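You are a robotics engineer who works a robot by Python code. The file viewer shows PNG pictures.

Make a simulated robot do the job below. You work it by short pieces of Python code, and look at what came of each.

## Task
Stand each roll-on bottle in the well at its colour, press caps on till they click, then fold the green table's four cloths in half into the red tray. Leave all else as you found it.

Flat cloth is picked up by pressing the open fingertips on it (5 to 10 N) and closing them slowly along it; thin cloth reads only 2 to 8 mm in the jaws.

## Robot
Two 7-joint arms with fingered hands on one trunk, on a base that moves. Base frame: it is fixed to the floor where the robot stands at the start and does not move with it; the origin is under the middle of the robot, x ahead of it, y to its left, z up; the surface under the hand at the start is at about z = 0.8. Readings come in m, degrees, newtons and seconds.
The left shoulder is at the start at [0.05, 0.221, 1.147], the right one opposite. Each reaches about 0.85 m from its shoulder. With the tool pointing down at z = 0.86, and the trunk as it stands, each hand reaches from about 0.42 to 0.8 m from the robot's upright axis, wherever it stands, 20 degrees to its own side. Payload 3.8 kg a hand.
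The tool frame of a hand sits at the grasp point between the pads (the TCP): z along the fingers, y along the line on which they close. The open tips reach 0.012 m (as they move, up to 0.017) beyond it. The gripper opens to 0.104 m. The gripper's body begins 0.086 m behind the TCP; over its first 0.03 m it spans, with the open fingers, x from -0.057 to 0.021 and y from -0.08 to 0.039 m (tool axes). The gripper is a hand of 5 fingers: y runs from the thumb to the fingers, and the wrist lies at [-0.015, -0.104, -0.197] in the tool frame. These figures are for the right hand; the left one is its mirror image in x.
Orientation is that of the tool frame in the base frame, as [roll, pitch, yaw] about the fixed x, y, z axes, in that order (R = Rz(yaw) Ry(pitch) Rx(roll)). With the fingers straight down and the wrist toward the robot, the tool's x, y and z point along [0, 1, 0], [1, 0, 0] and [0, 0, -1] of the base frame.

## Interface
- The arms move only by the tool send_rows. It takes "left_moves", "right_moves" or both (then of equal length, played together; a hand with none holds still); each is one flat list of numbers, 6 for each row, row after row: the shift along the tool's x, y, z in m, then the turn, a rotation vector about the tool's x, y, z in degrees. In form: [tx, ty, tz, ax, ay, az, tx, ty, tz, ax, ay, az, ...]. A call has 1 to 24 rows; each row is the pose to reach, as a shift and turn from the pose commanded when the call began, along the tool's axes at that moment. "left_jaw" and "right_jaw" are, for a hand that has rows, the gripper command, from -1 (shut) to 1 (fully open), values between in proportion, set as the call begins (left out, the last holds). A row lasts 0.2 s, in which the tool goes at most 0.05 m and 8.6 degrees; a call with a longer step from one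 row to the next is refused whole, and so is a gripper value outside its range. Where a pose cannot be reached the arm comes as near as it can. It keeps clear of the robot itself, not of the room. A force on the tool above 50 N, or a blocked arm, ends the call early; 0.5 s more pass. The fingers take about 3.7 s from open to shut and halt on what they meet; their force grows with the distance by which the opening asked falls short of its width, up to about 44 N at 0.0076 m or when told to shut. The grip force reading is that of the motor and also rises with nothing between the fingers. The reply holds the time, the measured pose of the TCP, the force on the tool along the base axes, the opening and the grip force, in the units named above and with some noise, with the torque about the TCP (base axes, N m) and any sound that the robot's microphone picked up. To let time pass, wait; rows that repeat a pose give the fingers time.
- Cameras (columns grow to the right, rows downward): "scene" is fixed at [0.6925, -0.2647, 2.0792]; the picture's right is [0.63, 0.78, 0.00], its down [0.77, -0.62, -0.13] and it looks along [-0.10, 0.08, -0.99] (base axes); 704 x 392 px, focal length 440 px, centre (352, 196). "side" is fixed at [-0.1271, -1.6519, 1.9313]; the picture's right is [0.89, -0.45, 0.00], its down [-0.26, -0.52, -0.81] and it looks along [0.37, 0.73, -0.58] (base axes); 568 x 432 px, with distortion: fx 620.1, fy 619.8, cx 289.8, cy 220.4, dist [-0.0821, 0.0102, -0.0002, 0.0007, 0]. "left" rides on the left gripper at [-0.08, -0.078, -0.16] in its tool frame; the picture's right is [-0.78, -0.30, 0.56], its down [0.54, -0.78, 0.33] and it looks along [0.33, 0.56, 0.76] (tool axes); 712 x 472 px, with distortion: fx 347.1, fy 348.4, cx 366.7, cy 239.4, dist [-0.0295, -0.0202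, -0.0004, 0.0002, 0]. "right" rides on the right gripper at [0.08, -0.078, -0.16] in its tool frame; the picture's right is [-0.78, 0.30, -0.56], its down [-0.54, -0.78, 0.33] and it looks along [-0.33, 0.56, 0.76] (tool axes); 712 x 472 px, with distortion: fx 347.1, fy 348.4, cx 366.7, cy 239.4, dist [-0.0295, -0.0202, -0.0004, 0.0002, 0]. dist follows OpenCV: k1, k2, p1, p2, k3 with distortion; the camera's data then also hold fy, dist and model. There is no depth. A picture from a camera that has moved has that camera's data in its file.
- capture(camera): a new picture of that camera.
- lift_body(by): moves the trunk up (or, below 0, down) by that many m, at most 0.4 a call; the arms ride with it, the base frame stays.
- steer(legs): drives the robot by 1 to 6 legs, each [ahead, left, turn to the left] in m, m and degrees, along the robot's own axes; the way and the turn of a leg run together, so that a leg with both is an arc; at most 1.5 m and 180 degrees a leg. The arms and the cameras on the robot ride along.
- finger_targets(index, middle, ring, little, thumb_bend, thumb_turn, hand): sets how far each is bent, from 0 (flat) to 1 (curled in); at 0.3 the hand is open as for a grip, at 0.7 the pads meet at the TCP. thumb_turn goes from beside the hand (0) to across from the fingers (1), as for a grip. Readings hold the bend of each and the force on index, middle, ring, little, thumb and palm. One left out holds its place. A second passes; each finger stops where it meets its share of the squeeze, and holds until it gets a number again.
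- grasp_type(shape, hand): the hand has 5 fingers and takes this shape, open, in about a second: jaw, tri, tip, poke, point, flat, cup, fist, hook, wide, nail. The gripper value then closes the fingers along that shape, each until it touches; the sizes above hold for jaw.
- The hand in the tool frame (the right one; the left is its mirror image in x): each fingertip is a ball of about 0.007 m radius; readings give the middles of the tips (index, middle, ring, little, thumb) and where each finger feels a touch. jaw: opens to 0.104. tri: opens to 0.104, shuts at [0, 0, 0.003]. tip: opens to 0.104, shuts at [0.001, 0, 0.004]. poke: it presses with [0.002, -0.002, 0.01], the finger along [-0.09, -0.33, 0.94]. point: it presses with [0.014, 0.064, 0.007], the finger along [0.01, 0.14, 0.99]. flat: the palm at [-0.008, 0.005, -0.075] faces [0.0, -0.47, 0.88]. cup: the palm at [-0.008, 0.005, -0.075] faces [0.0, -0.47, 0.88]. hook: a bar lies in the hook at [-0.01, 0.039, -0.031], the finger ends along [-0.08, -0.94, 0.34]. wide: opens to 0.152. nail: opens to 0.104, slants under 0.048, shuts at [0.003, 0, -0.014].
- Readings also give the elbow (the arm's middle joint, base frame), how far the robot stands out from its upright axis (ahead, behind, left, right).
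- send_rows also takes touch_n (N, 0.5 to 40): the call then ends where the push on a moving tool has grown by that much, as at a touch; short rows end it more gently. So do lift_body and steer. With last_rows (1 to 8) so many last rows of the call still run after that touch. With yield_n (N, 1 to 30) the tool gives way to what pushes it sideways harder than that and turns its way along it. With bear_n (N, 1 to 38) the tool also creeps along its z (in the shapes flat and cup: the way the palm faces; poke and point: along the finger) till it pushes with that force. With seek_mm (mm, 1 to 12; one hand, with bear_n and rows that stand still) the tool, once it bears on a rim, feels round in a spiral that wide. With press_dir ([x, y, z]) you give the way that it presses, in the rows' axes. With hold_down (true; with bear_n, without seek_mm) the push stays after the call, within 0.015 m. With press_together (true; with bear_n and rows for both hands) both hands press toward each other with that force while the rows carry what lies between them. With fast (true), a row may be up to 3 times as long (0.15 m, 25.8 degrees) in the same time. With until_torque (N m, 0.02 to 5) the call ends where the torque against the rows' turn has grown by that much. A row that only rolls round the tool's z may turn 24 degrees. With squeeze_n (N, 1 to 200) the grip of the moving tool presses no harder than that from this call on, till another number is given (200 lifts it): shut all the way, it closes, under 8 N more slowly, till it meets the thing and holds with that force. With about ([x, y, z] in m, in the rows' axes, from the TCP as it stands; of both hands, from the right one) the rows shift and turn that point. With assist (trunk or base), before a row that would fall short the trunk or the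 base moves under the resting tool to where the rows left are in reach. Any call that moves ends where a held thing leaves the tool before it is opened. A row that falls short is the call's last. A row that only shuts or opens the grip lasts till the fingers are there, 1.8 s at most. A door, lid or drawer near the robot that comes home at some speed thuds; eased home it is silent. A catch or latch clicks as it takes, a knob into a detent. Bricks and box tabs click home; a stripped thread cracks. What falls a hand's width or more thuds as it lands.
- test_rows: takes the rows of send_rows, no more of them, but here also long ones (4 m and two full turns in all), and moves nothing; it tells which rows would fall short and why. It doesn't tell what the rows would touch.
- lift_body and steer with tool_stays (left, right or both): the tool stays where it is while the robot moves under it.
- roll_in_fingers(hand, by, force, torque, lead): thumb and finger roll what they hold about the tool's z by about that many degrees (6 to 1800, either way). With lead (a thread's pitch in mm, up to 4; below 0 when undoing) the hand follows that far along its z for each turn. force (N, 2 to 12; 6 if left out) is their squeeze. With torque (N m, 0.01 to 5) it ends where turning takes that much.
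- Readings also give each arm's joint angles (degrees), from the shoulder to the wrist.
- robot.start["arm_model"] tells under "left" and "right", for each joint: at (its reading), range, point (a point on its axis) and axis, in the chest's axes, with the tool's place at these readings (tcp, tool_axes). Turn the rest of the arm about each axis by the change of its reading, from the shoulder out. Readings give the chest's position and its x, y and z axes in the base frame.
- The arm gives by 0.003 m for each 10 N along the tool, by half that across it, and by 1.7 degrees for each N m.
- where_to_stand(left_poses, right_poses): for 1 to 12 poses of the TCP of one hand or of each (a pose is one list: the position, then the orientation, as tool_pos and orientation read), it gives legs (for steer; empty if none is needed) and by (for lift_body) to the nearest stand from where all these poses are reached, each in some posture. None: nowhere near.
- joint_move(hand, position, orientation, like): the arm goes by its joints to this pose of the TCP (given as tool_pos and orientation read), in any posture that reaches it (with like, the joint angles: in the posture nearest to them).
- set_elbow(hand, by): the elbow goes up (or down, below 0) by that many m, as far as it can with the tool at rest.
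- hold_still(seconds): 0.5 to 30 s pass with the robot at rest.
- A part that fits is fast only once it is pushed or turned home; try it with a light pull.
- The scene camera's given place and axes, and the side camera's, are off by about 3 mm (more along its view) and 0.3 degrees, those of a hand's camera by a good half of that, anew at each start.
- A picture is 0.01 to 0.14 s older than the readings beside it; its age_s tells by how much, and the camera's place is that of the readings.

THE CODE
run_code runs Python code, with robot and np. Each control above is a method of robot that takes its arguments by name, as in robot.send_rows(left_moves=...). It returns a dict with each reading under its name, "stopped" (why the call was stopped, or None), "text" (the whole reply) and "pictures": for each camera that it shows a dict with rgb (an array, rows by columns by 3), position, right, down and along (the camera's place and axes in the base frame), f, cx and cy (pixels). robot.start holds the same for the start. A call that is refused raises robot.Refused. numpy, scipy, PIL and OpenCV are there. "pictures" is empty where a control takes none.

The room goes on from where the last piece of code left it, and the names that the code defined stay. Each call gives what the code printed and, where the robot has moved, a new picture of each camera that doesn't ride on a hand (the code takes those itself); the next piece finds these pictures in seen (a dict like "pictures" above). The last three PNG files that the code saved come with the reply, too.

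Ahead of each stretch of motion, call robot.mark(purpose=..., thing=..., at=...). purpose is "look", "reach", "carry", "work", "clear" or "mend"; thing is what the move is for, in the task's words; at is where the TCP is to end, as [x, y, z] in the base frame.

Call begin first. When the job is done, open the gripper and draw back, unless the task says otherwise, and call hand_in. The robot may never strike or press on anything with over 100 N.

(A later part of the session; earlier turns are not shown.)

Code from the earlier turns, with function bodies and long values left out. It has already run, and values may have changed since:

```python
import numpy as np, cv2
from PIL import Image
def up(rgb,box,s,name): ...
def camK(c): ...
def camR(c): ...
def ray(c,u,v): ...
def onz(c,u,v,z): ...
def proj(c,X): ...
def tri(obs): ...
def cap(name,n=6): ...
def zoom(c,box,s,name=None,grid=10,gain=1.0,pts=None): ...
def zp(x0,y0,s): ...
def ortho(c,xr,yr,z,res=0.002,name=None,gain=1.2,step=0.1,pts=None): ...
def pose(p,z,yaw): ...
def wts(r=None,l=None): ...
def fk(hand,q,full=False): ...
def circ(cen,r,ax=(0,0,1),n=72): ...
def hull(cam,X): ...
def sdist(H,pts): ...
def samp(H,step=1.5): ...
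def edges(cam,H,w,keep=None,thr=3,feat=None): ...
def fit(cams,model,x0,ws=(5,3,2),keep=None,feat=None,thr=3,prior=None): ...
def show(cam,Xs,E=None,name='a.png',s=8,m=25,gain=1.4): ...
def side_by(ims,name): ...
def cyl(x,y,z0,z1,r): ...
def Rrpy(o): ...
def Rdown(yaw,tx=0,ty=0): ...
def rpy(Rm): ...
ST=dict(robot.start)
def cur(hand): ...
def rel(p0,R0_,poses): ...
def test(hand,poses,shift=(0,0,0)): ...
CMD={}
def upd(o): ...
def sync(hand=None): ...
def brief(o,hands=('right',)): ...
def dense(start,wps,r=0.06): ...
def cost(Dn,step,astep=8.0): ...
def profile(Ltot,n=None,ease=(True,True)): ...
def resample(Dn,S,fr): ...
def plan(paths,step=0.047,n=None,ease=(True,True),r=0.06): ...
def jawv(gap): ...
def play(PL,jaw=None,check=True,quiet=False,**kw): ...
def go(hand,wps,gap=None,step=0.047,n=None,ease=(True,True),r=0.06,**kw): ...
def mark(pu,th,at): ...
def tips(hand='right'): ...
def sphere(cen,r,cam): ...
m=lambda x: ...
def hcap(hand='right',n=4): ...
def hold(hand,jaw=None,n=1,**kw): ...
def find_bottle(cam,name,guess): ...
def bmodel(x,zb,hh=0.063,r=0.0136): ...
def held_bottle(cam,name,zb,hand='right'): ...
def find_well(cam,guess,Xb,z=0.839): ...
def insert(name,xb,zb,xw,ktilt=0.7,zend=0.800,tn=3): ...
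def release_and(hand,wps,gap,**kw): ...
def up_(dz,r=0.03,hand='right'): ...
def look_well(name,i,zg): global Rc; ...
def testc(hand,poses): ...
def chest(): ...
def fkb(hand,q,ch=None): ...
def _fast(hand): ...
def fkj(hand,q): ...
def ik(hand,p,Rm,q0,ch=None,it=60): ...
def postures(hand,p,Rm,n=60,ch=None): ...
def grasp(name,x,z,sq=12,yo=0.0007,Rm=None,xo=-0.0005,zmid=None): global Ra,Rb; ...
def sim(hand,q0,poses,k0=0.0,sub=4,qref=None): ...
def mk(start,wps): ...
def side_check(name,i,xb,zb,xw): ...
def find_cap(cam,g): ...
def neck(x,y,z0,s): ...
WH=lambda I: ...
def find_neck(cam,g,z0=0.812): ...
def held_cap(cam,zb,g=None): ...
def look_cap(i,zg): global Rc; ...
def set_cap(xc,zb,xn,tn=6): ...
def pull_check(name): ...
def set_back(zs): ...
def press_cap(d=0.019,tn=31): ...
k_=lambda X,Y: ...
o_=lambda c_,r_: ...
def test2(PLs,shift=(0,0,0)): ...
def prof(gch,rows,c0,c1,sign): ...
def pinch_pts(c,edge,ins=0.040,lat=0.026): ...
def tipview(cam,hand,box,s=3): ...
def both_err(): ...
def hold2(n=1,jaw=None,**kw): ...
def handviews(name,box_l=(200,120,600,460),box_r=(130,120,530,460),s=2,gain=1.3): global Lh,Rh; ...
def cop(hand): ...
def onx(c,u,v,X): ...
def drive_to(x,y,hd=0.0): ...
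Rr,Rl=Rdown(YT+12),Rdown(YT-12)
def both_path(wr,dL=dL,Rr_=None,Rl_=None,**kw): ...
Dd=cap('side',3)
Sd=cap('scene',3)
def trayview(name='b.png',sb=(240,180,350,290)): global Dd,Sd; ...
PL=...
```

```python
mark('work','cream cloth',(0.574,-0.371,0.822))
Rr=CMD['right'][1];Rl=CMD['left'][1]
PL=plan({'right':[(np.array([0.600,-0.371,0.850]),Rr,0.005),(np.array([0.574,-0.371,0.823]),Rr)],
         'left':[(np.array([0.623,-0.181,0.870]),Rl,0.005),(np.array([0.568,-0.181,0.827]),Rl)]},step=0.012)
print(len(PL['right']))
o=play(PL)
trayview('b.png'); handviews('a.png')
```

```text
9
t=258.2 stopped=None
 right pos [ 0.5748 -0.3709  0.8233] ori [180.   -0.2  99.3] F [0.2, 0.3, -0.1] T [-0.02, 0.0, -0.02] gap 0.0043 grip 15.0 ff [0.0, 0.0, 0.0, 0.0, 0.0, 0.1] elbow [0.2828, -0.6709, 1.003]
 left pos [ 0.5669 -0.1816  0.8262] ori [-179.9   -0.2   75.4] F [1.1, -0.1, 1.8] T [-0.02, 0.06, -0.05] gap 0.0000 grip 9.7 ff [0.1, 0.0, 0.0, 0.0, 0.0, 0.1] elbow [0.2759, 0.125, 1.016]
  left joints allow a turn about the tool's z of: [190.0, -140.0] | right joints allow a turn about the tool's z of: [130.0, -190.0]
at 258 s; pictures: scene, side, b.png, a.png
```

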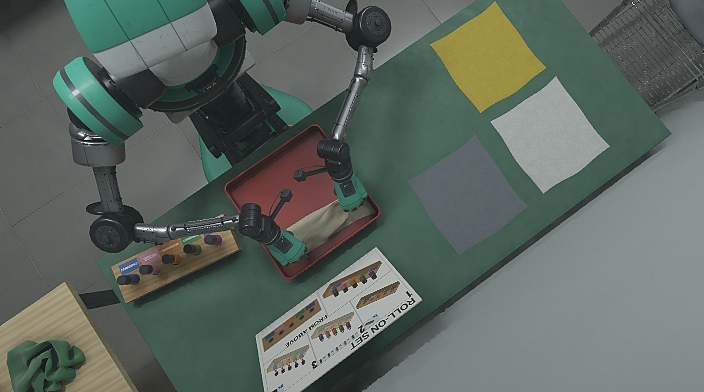

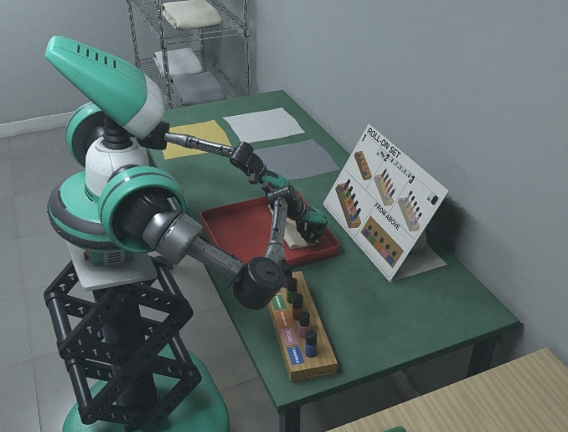

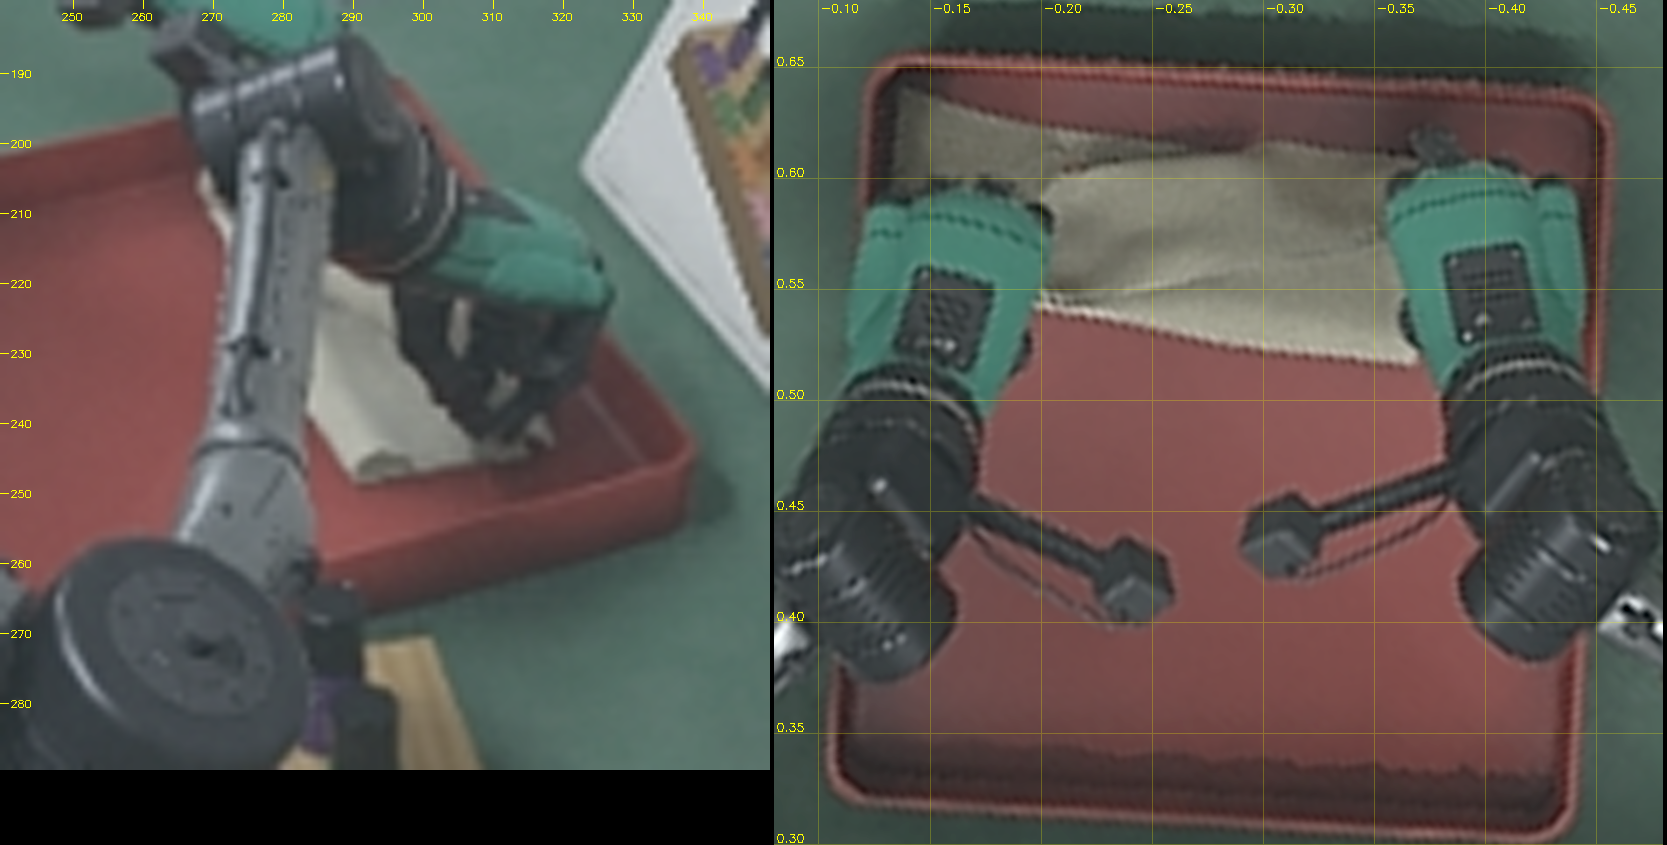

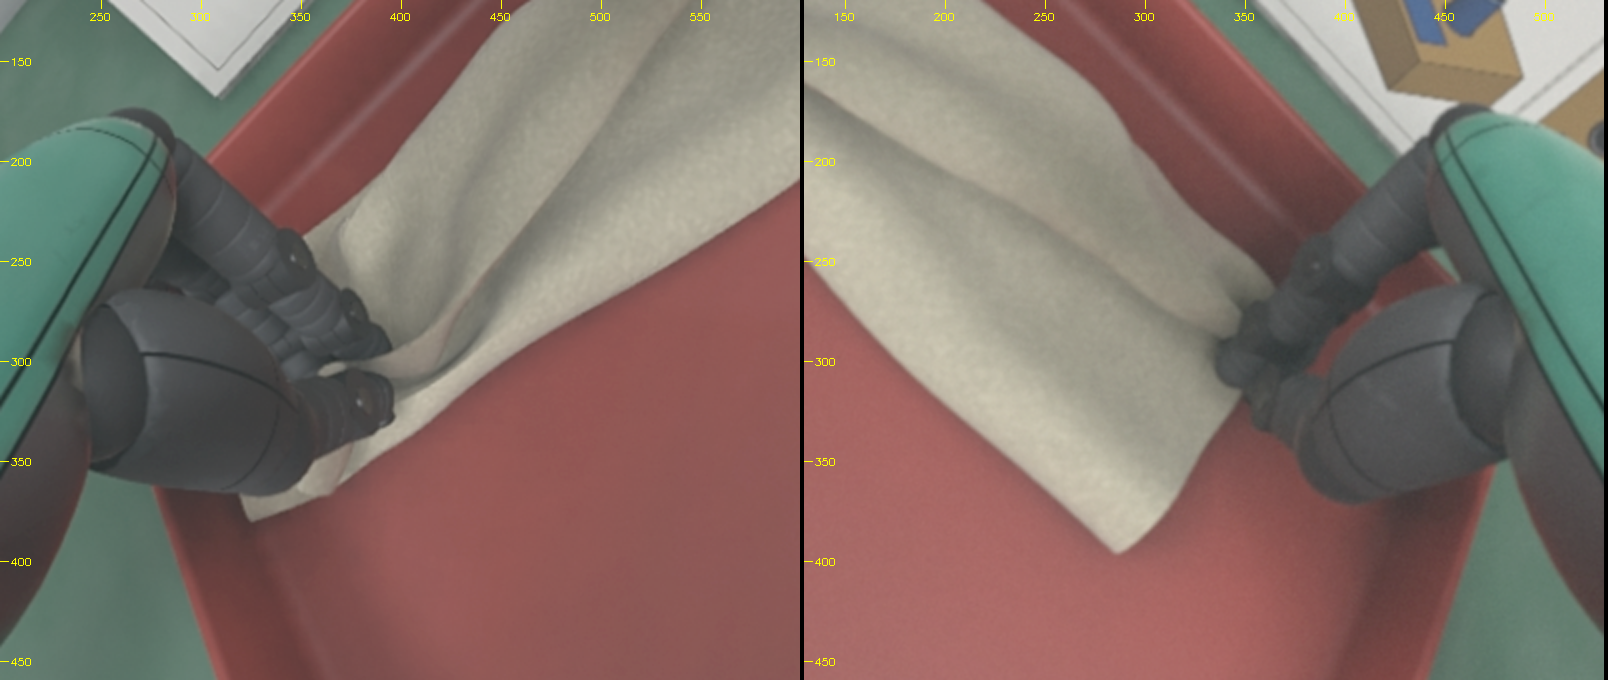

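```python
print({k:v for k,v in ST.items() if 'stands' in k or 'trunk' in k or 'chest' in k})
Rr=CMD['right'][1];Rl=CMD['left'][1]
for x0 in (0.34,0.37,0.40):
    PL=plan({'right':[(np.array([0.55,-0.375,0.96]),Rr),(np.array([x0,-0.372,1.04]),Rr,0.02),(np.array([x0+0.2,-0.38,0.83]),Rr)],
         'left':[(np.array([0.555,-0.185,0.935]),Rl),(np.array([x0+0.008,-0.182,1.011]),Rl,0.02),(np.array([x0+0.18,-0.19,0.83]),Rl)]},step=0.047)
    print(x0,len(PL['right']),robot.test_rows(**{h_+'_moves':rel(*CMD[h_],PL[h_][:24]) for h_ in PL})['text'])
```

```text
{'trunk travel left (down, up)': [-0.225, 0.231], 'stands out': [0.59, 0.39, 0.48, 0.46], 'chest position': [0.051, -0.2808, 1.1525], 'chest axes': [[0.9901, 0.0053, -0.1405], [-0.0054, 1.0, 0.0], [0.1405, 0.0007, 0.9901]]}
0.34 15 left hand would fall short: row 7, 8, 9, 10 (row 7: joint 4 at its end (1 is at the shoulder); short by 0.022 m and 0.0 degrees; another posture of the arm reaches the last pose; with assist the robot looks for a place from which the rows are in reach)
right hand would fall short: row 7, 8, 9, 10 (row 7: joint 4 at its end (1 is at the shoulder); short by 0.028 m and 0.0 degrees; another posture of the arm reaches the last pose; with assist the robot looks for a place from which the rows are in reach)
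left fingertips at the last pose, as now bent (base frame): [[0.52, -0.197, 0.824], [0.522, -0.18, 0.823], [0.526, -0.163, 0.828], [0.531, -0.149, 0.84], [0.51, -0.19, 0.824]]
right fingertips at the last pose, as now bent (base frame): [[0.535, -0.375, 0.829], [0.551, -0.387, 0.829], [0.541, -0.406, 0.896], [0.541, -0.418, 0.9], [0.537, -0.385, 0.83]]
0.37 15 left hand would fall short: row 7, 8, 9 (row 7: joint 4 at its end (1 is at the shoulder); short by 0.005 m and 0.0 degrees; another posture of the arm reaches the last pose; with assist the robot looks for a place from which the rows are in reach)
right hand would fall short: row 7, 8, 9 (row 7: joint 4 at its end (1 is at the shoulder); short by 0.008 m and 0.0 degrees; another posture of the arm reaches the last pose; with assist the robot looks for a place from which the rows are in reach)
left fingertips at the last pose, as now bent (base frame): [[0.55, -0.197, 0.824], [0.553, -0.18, 0.823], [0.556, -0.163, 0.828], [0.562, -0.149, 0.84], [0.54, -0.19, 0.824]]
right fingertips at the last pose, as now bent (base frame): [[0.565, -0.375, 0.829], [0.581, -0.387, 0.829], [0.571, -0.406, 0.896], [0.571, -0.418, 0.9], [0.567, -0.385, 0.83]]
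0.4 14 every row is in reach
left fingertips at the last pose, as now bent (base frame): [[0.58, -0.197, 0.824], [0.583, -0.18, 0.823], [0.586, -0.163, 0.828], [0.592, -0.149, 0.84], [0.57, -0.19, 0.824]]
right fingertips at the last pose, as now bent (base frame): [[0.595, -0.375, 0.829], [0.611, -0.388, 0.829], [0.601, -0.406, 0.896], [0.601, -0.418, 0.9], [0.597, -0.385, 0.83]]
at 258 s; pictures: scene, side
```

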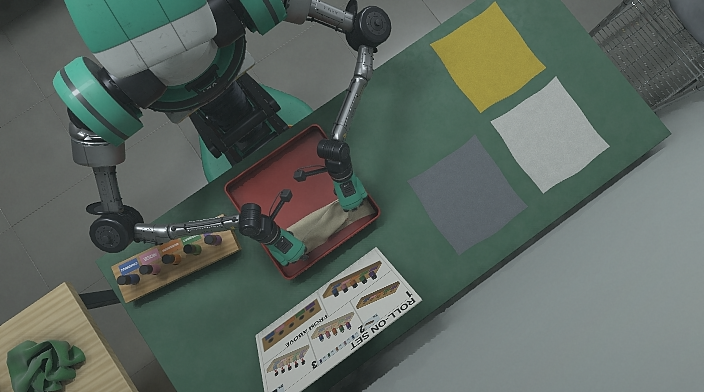

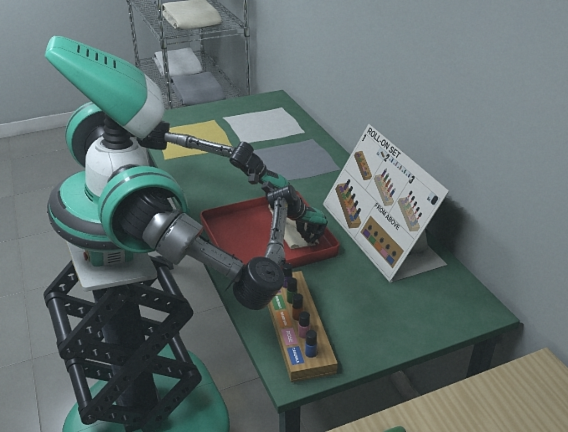

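```python
mark('mend','cream cloth',(0.387,-0.385,1.036))
PL=plan({'right':[(np.array([0.535,-0.378,0.97]),Rr),(np.array([0.387,-0.385,1.036]),Rr)],
         'left':[(np.array([0.535,-0.188,0.945]),Rl),(np.array([0.393,-0.195,1.009]),Rl)]},step=0.03)
print(len(PL['right']))
o=play(PL)
trayview('b.png',sb=(190,130,330,290)); Lh=hcap('left',3);Rh=hcap('right',3)
side_by([zoom(Lh,(0,0,712,472),1.3,gain=1.3,grid=50),zoom(Rh,(0,0,712,472),1.3,gain=1.3,grid=50)],'a.png')
```

```text
12
NOT SENT: left hand would fall short: row 11, 12 (row 11: joint 4 at its end (1 is at the shoulder); short by 0.011 m and 0.0 degrees; the last pose is in reach with the trunk moved by -0.1 m; with assist the robot looks for a place from which the rows are in reach)
right hand would fall short: row 11, 12 (row 11: joint 4 at its end (1 is at the shoulder); short by 0.021 m and 0.0 degrees; the last pose is in reach with the trunk moved by -0.1 m; with assist the robot looks for a place from which the rows are in reach)
left fingertips at the last pose, as now bent (base frame): [[0.394, -0.202, 1.004], [0.396, -0.185, 1.003], [0.4, -0.168, 1.008], [0.406, -0.154, 1.02], [0.384, -0.195, 1.004]]
right fingertips at the last pose, as now bent (base frame): [[0.381, -0.38, 1.034], [0.398, -0.392, 1.034], [0.387, -0.411, 1.101], [0.387, -0.423, 1.105], [0.383, -0.39, 1.035]]
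at 258 s; pictures: scene, side, b.png, a.png
```

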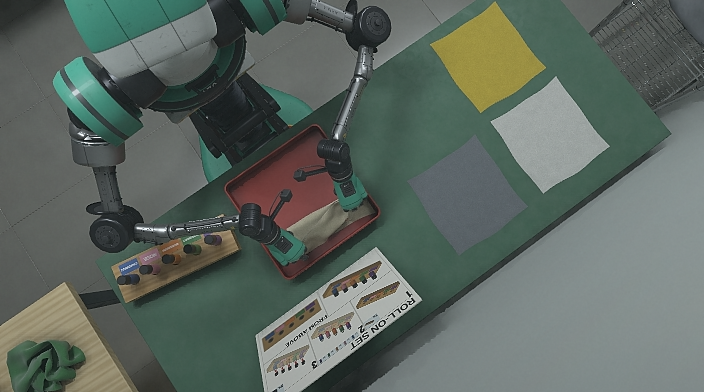

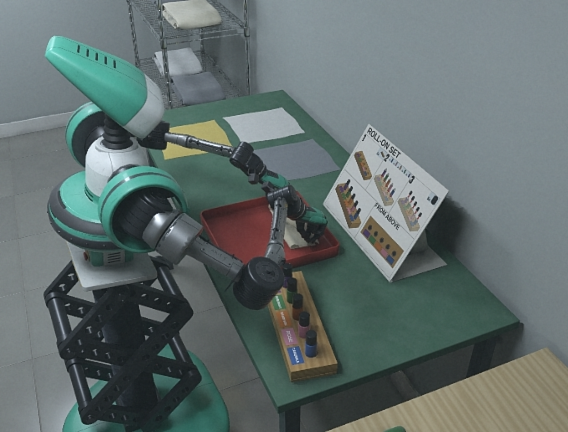

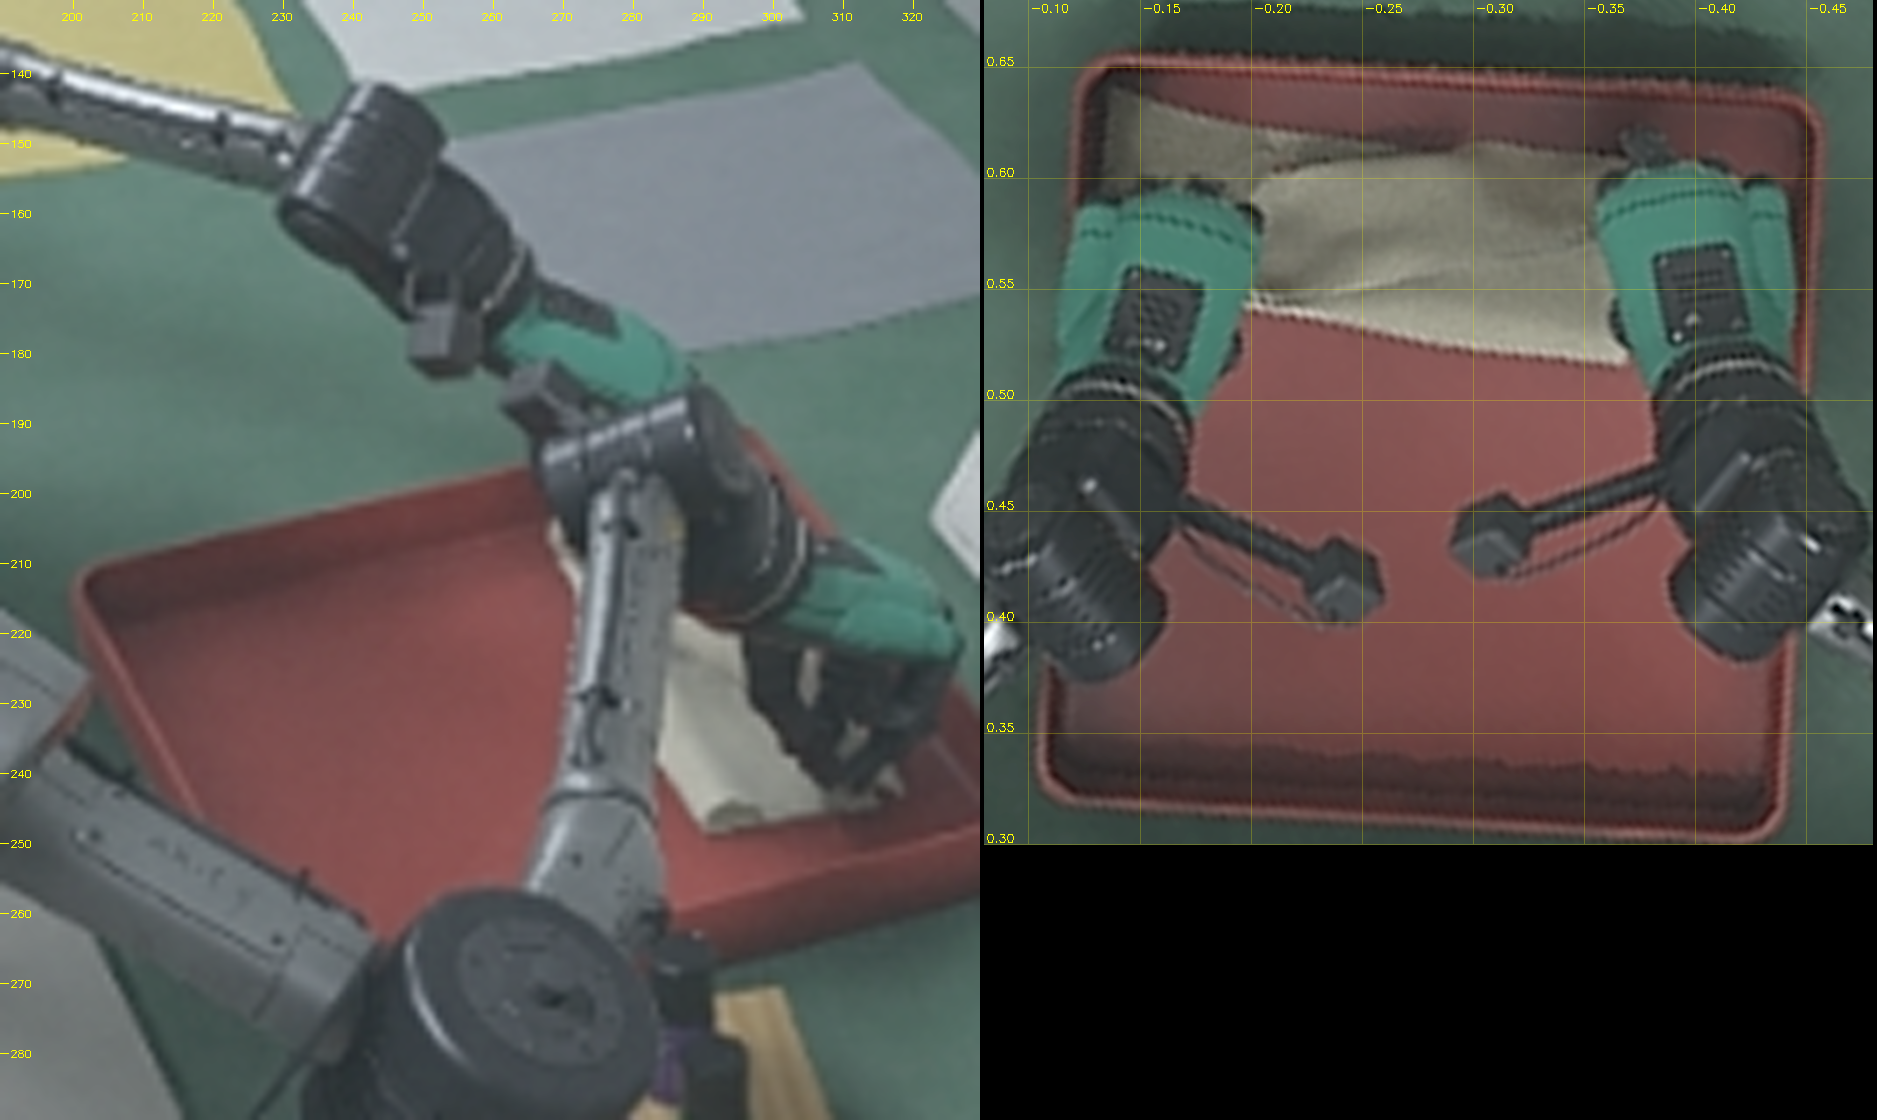

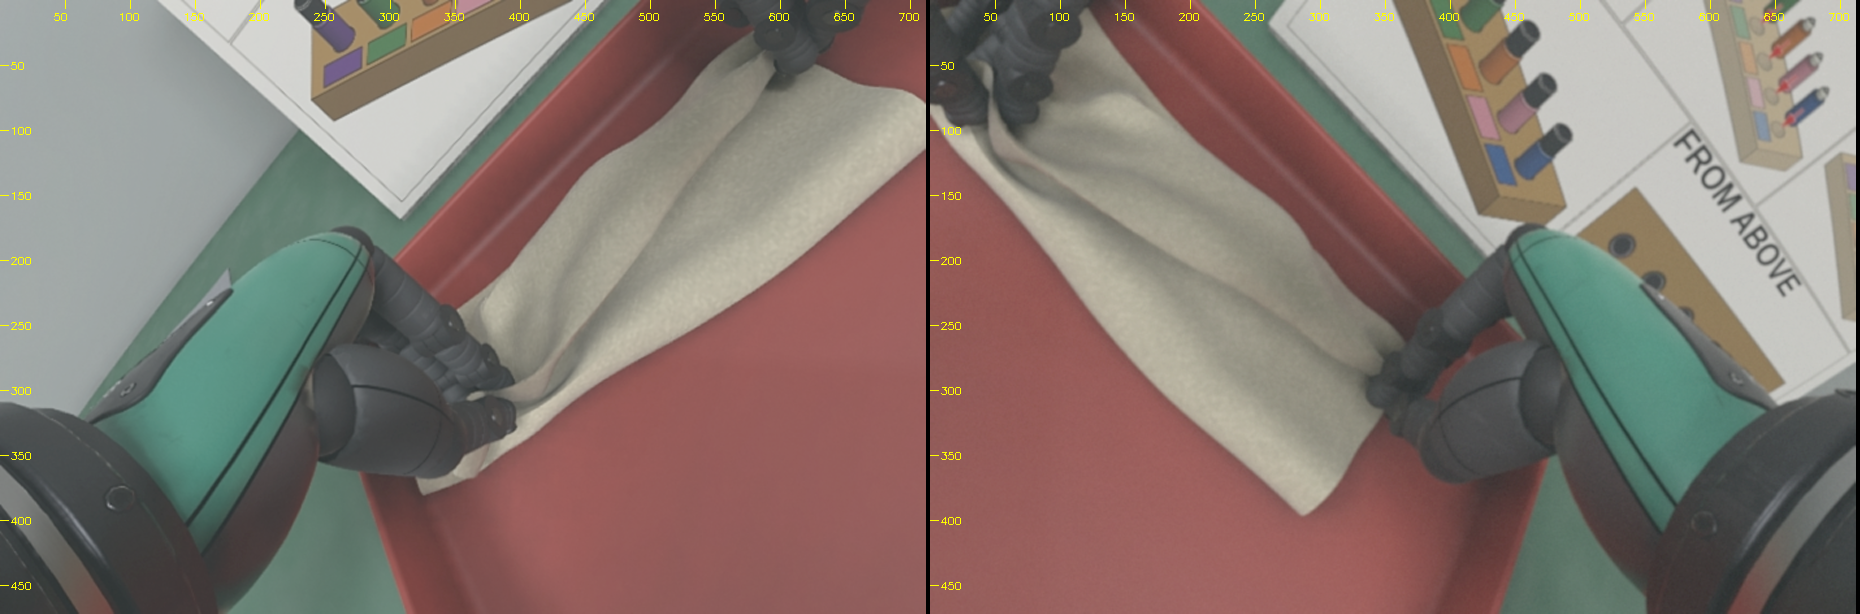

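```python
mark('mend','cream cloth',(0.36,-0.385,1.04))
PL=plan({'right':[(np.array([0.545,-0.378,0.97]),Rr),(np.array([0.42,-0.385,1.04]),Rr)],
         'left':[(np.array([0.545,-0.188,0.945]),Rl),(np.array([0.426,-0.195,1.012]),Rl)]},step=0.03)
print(len(PL['right']))
o=play(PL)
if o and not o['stopped']:
    drive_to(-0.02,-0.282)
trayview('b.png',sb=(190,130,330,290)); Lh=hcap('left',3);Rh=hcap('right',3)
side_by([zoom(Lh,(0,0,712,472),1.3,gain=1.3,grid=50),zoom(Rh,(0,0,712,472),1.3,gain=1.3,grid=50)],'a.png')
```

```text
11
t=261.0 stopped=None
 right pos [ 0.4209 -0.3854  1.0392] ori [-179.9   -0.2   99.1] F [0.1, 0.3, -0.4] T [-0.02, -0.01, -0.01] gap 0.0043 grip 14.7 ff [0.0, 0.0, 0.0, 0.1, 0.1, 0.1] elbow [0.2891, -0.7121, 1.093]
 left pos [ 0.4255 -0.1953  1.0104] ori [-179.6    0.1   75.5] F [0.4, 0.0, -0.2] T [-0.01, 0.04, -0.03] gap 0.0000 grip 10.1 ff [0.1, 0.1, 0.0, 0.0, 0.0, 0.0] elbow [0.2882, 0.1441, 1.075]
  left joints allow a turn about the tool's z of: [230.0, -140.0] | right joints allow a turn about the tool's z of: [140.0, -230.0]
t=262.7 stopped=None
 left pos [ 0.3643 -0.1961  1.0099] ori [-179.6    0.1   75.5] F [0.5, 0.3, -0.3] T [-0.06, 0.03, -0.06] gap 0.0000 grip 9.4 ff [0.1, 0.0, 0.0, 0.0, 0.1, 0.1] elbow [0.2269, 0.143, 1.0761]
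 right pos [ 0.3594 -0.3858  1.039 ] ori [179.7  -0.2  99.2] F [0.6, 0.3, -0.2] T [-0.04, 0.06, -0.01] gap 0.0043 grip 14.8 ff [0.1, 0.0, 0.0, 0.1, 0.1, 0.0] elbow [0.2249, -0.7131, 1.093]
[-0.0214, -0.2865, 0.0]
at 265 s; pictures: scene, side, b.png, a.png
```

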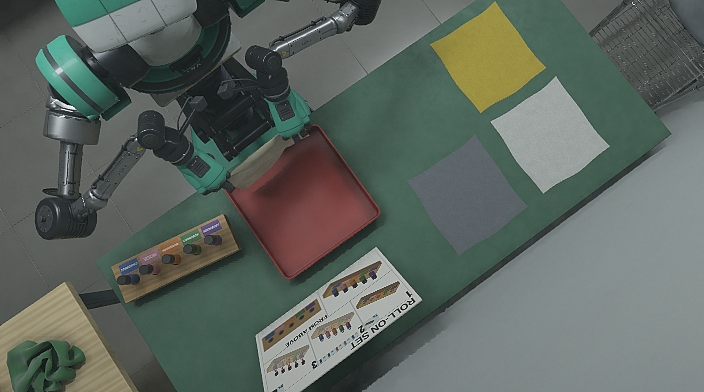

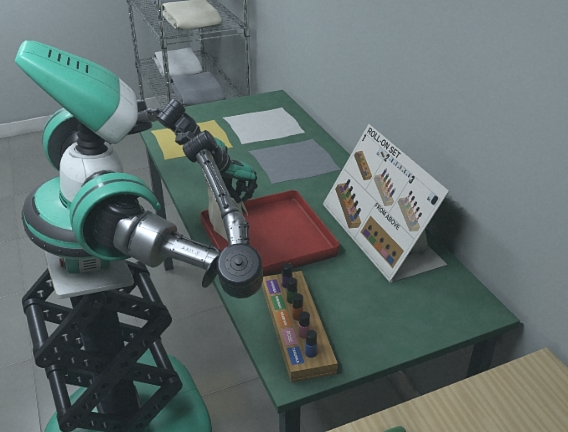

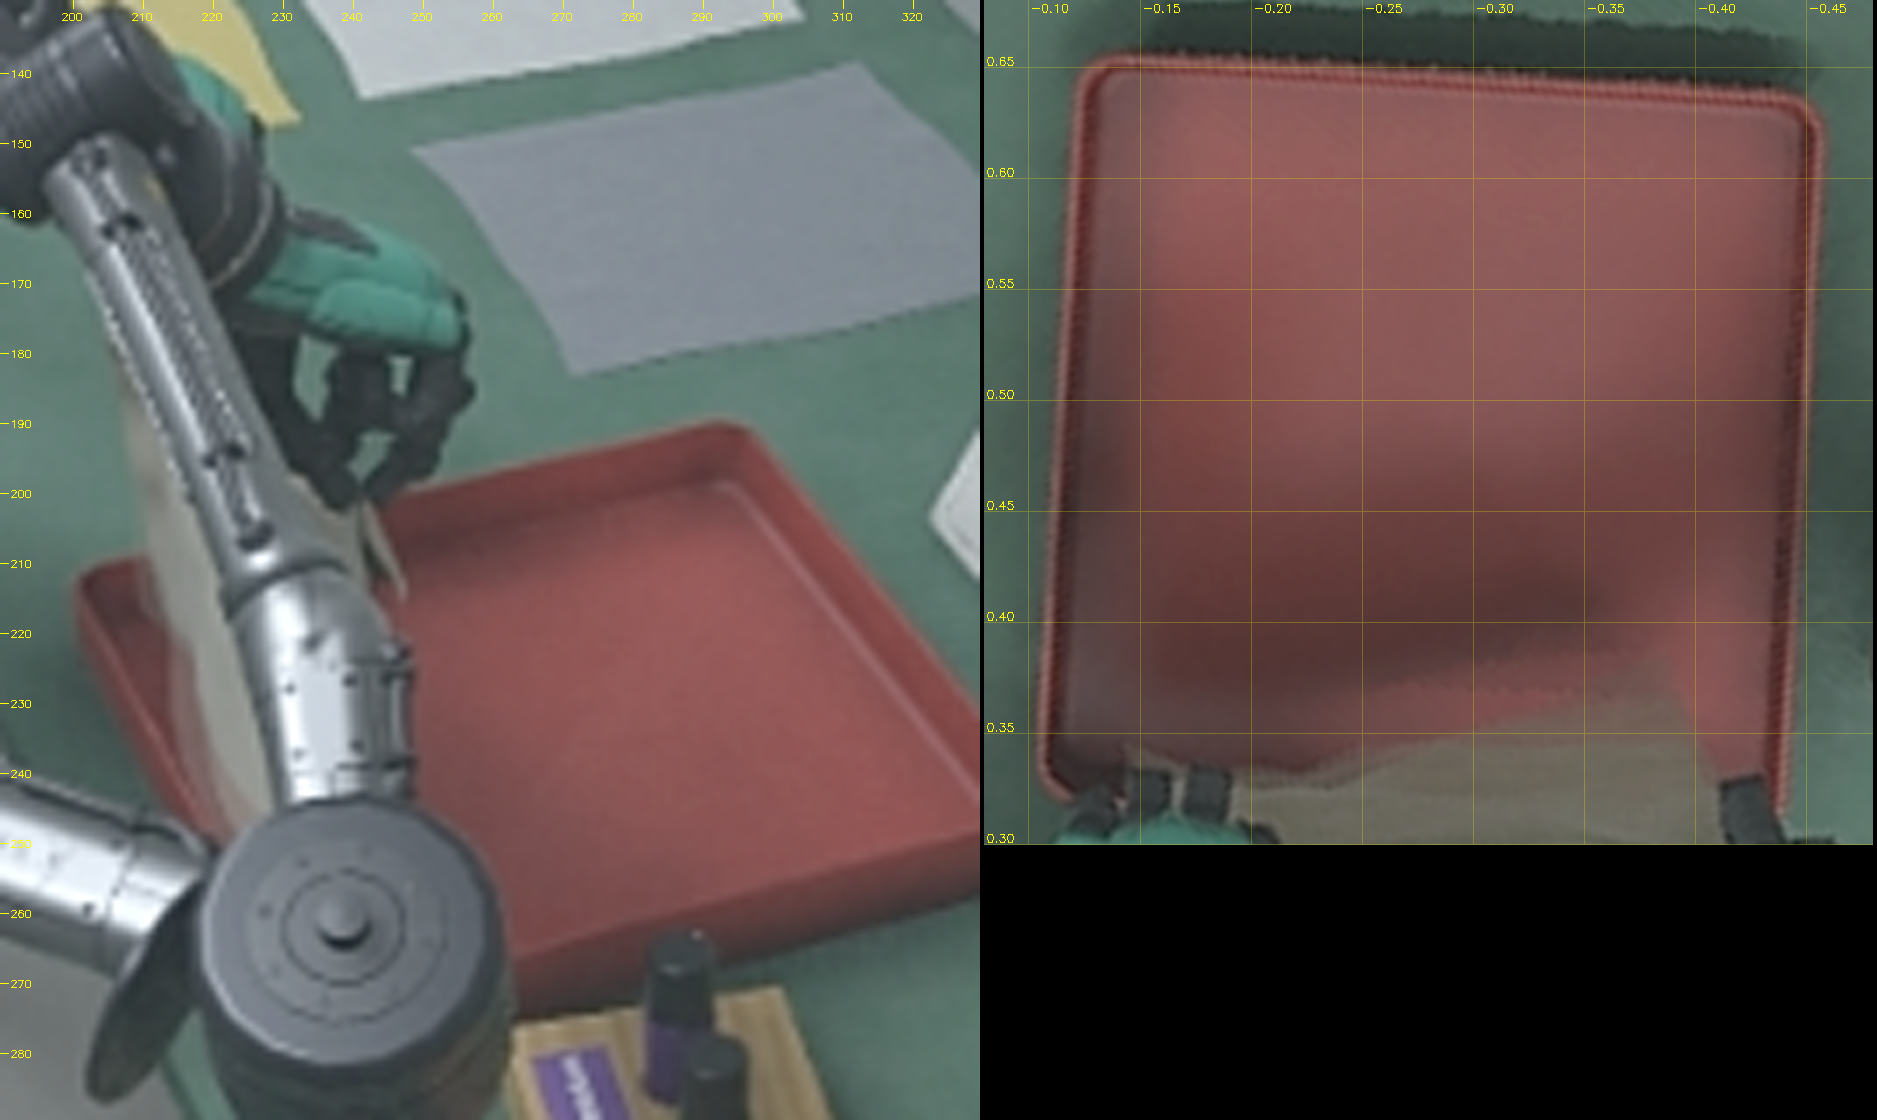

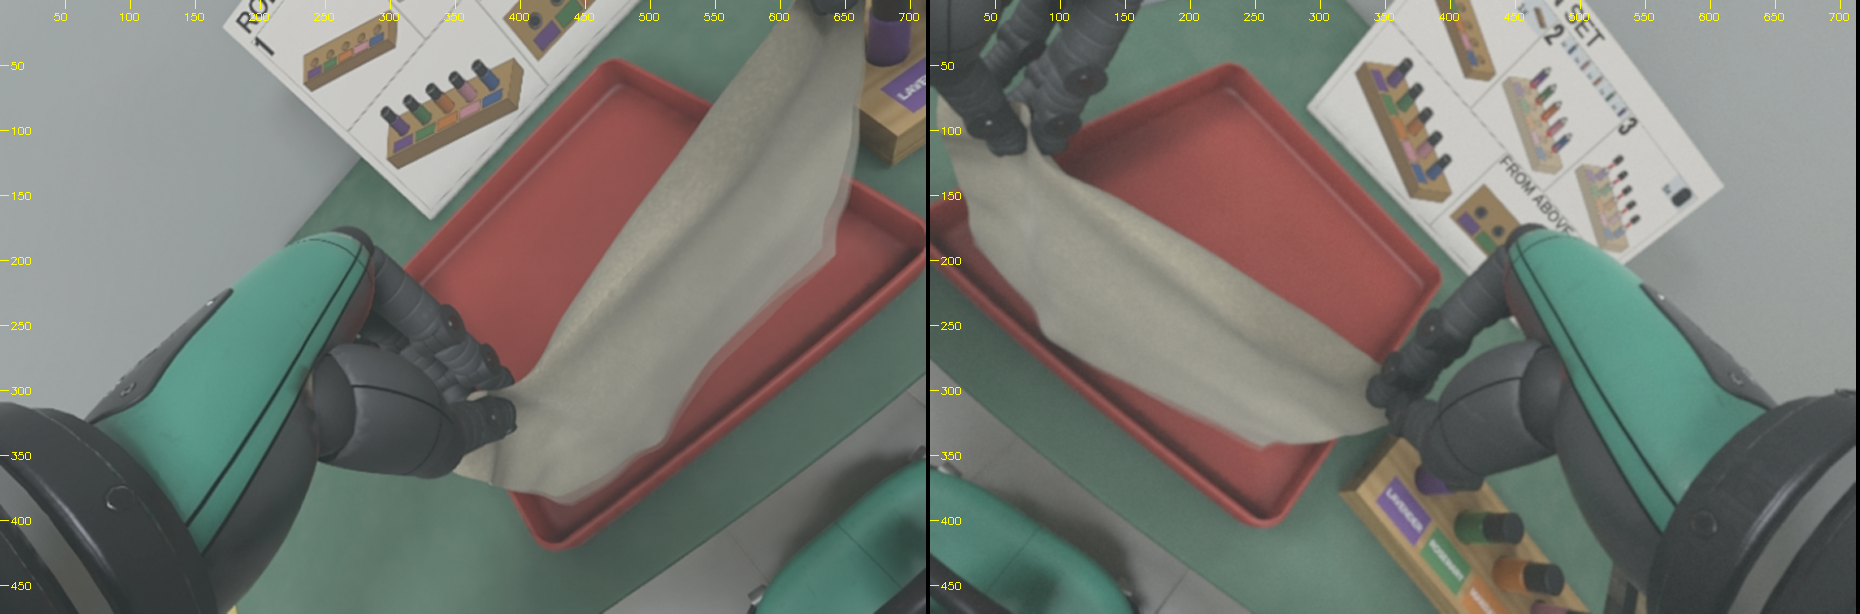

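```python
Lh=hcap('left',1);Rh=hcap('right',1)
side_by([zoom(Lh,(400,120,700,420),3,gain=1.3,grid=20),zoom(Rh,(0,120,300,420),3,gain=1.3,grid=20)],'a.png')
```

```text
at 266 s; pictures: a.png
```

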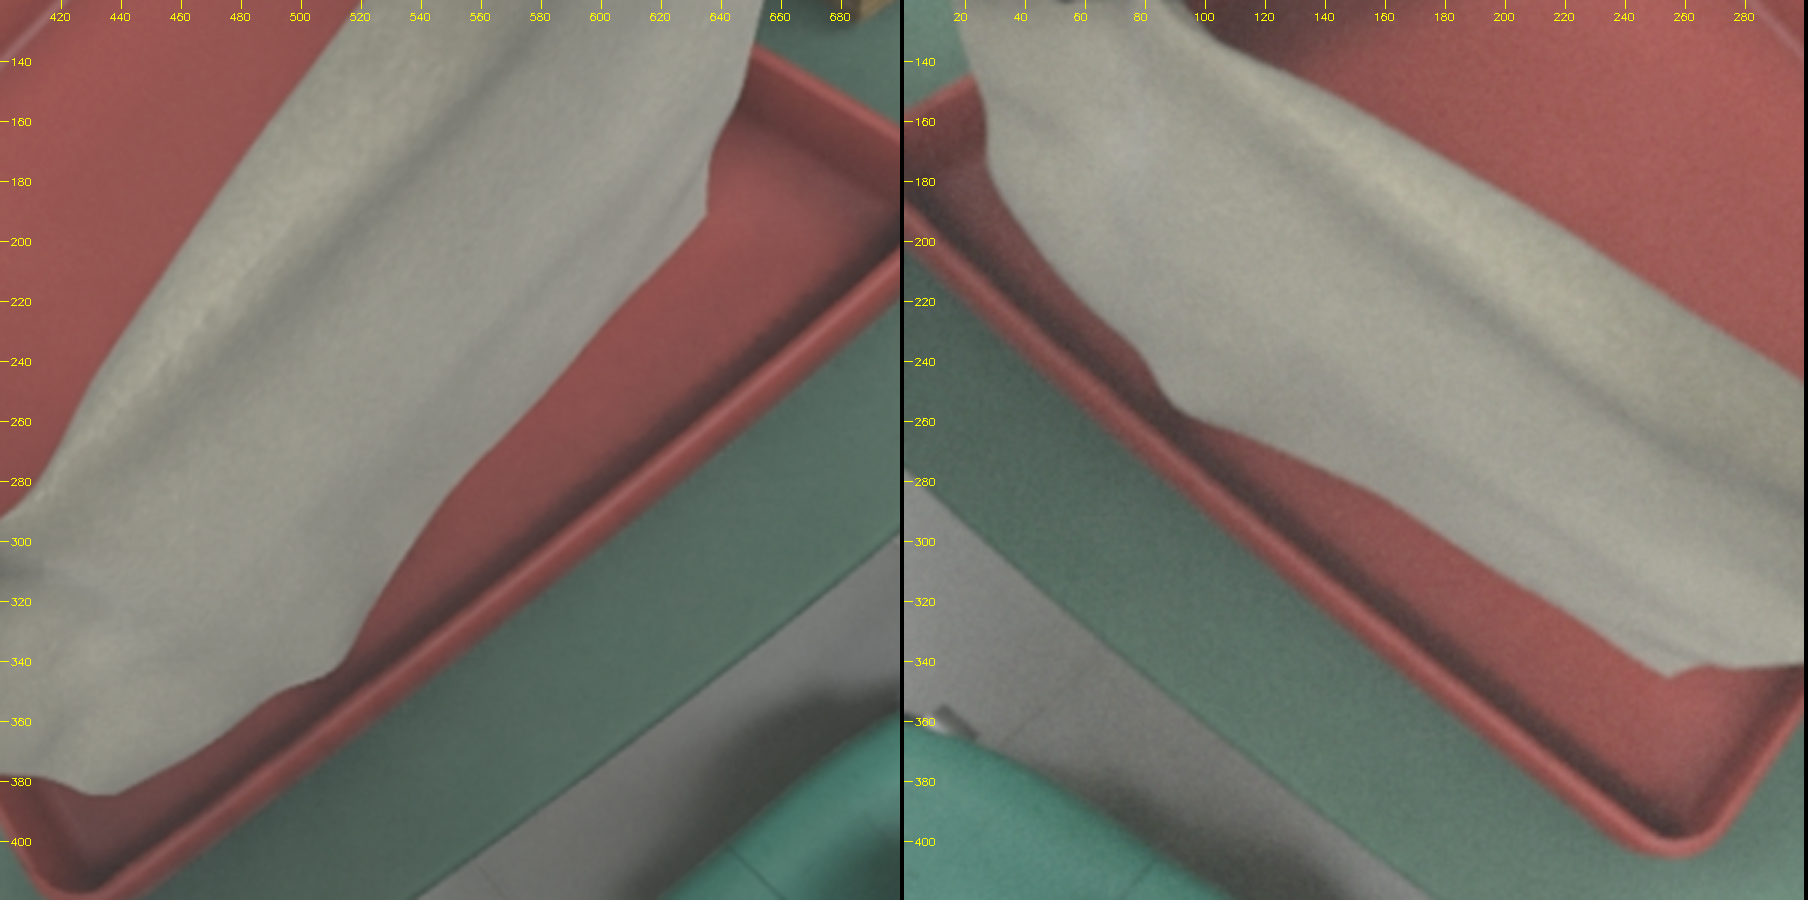

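```python
print(tri([(Lh,635,191),(Rh,254.5,345.5)]))
print(tri([(Lh,511,343),(Rh,92,256)]))
print(tri([(Lh,435,384),(Rh,28,175)]))
print(tri([(Lh,549,284),(Rh,158,285)]))
```

```text
(array([ 0.3663, -0.3969,  0.809 ]), [1.8, 1.8])
(array([ 0.3463, -0.2151,  0.7889]), [1.3, 1.3])
(array([ 0.3549, -0.1401,  0.8376]), [0.3, 0.3])
(array([ 0.3574, -0.2819,  0.8119]), [1.9, 1.9])
at 266 s; pictures: none, as the robot has not moved
```

```python
mark('mend','cream cloth',(0.585,-0.394,0.825))
Rr=CMD['right'][1];Rl=CMD['left'][1]
PL=plan({'right':[(np.array([0.392,-0.387,1.022]),Rr,0.02),(np.array([0.585,-0.394,0.825]),Rr)],
         'left':[(np.array([0.395,-0.197,0.995]),Rl,0.02),(np.array([0.566,-0.203,0.826]),Rl)]},step=0.022)
print(len(PL['right']))
o=play(PL)
trayview('b.png',sb=(200,170,340,280)); Lh=hcap('left',3);Rh=hcap('right',3)
side_by([zoom(Lh,(0,0,712,472),1.3,gain=1.3,grid=50),zoom(Rh,(0,0,712,472),1.3,gain=1.3,grid=50)],'a.png')
```

```text
16
t=269.8 stopped=None
 right pos [ 0.5845 -0.3959  0.8243] ori [179.6  -0.1  99.3] F [-0.1, 0.6, 0.0] T [-0.04, -0.01, -0.03] gap 0.0043 grip 15.0 ff [0.0, 0.0, 0.0, 0.0, 0.1, 0.0] elbow [0.243, -0.6552, 1.0171]
 left pos [ 0.5637 -0.2039  0.825 ] ori [-179.5    0.    75.4] F [0.5, -0.1, 2.1] T [-0.02, 0.04, -0.02] gap 0.0000 grip 10.4 ff [0.0, 0.1, 0.1, 0.0, 0.0, 0.1] elbow [0.2471, 0.0809, 1.0131]
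  left joints allow a turn about the tool's z of: [100.0, -120.0] | right joints allow a turn about the tool's z of: [110.0, -100.0]
at 270 s; pictures: scene, side, b.png, a.png
```

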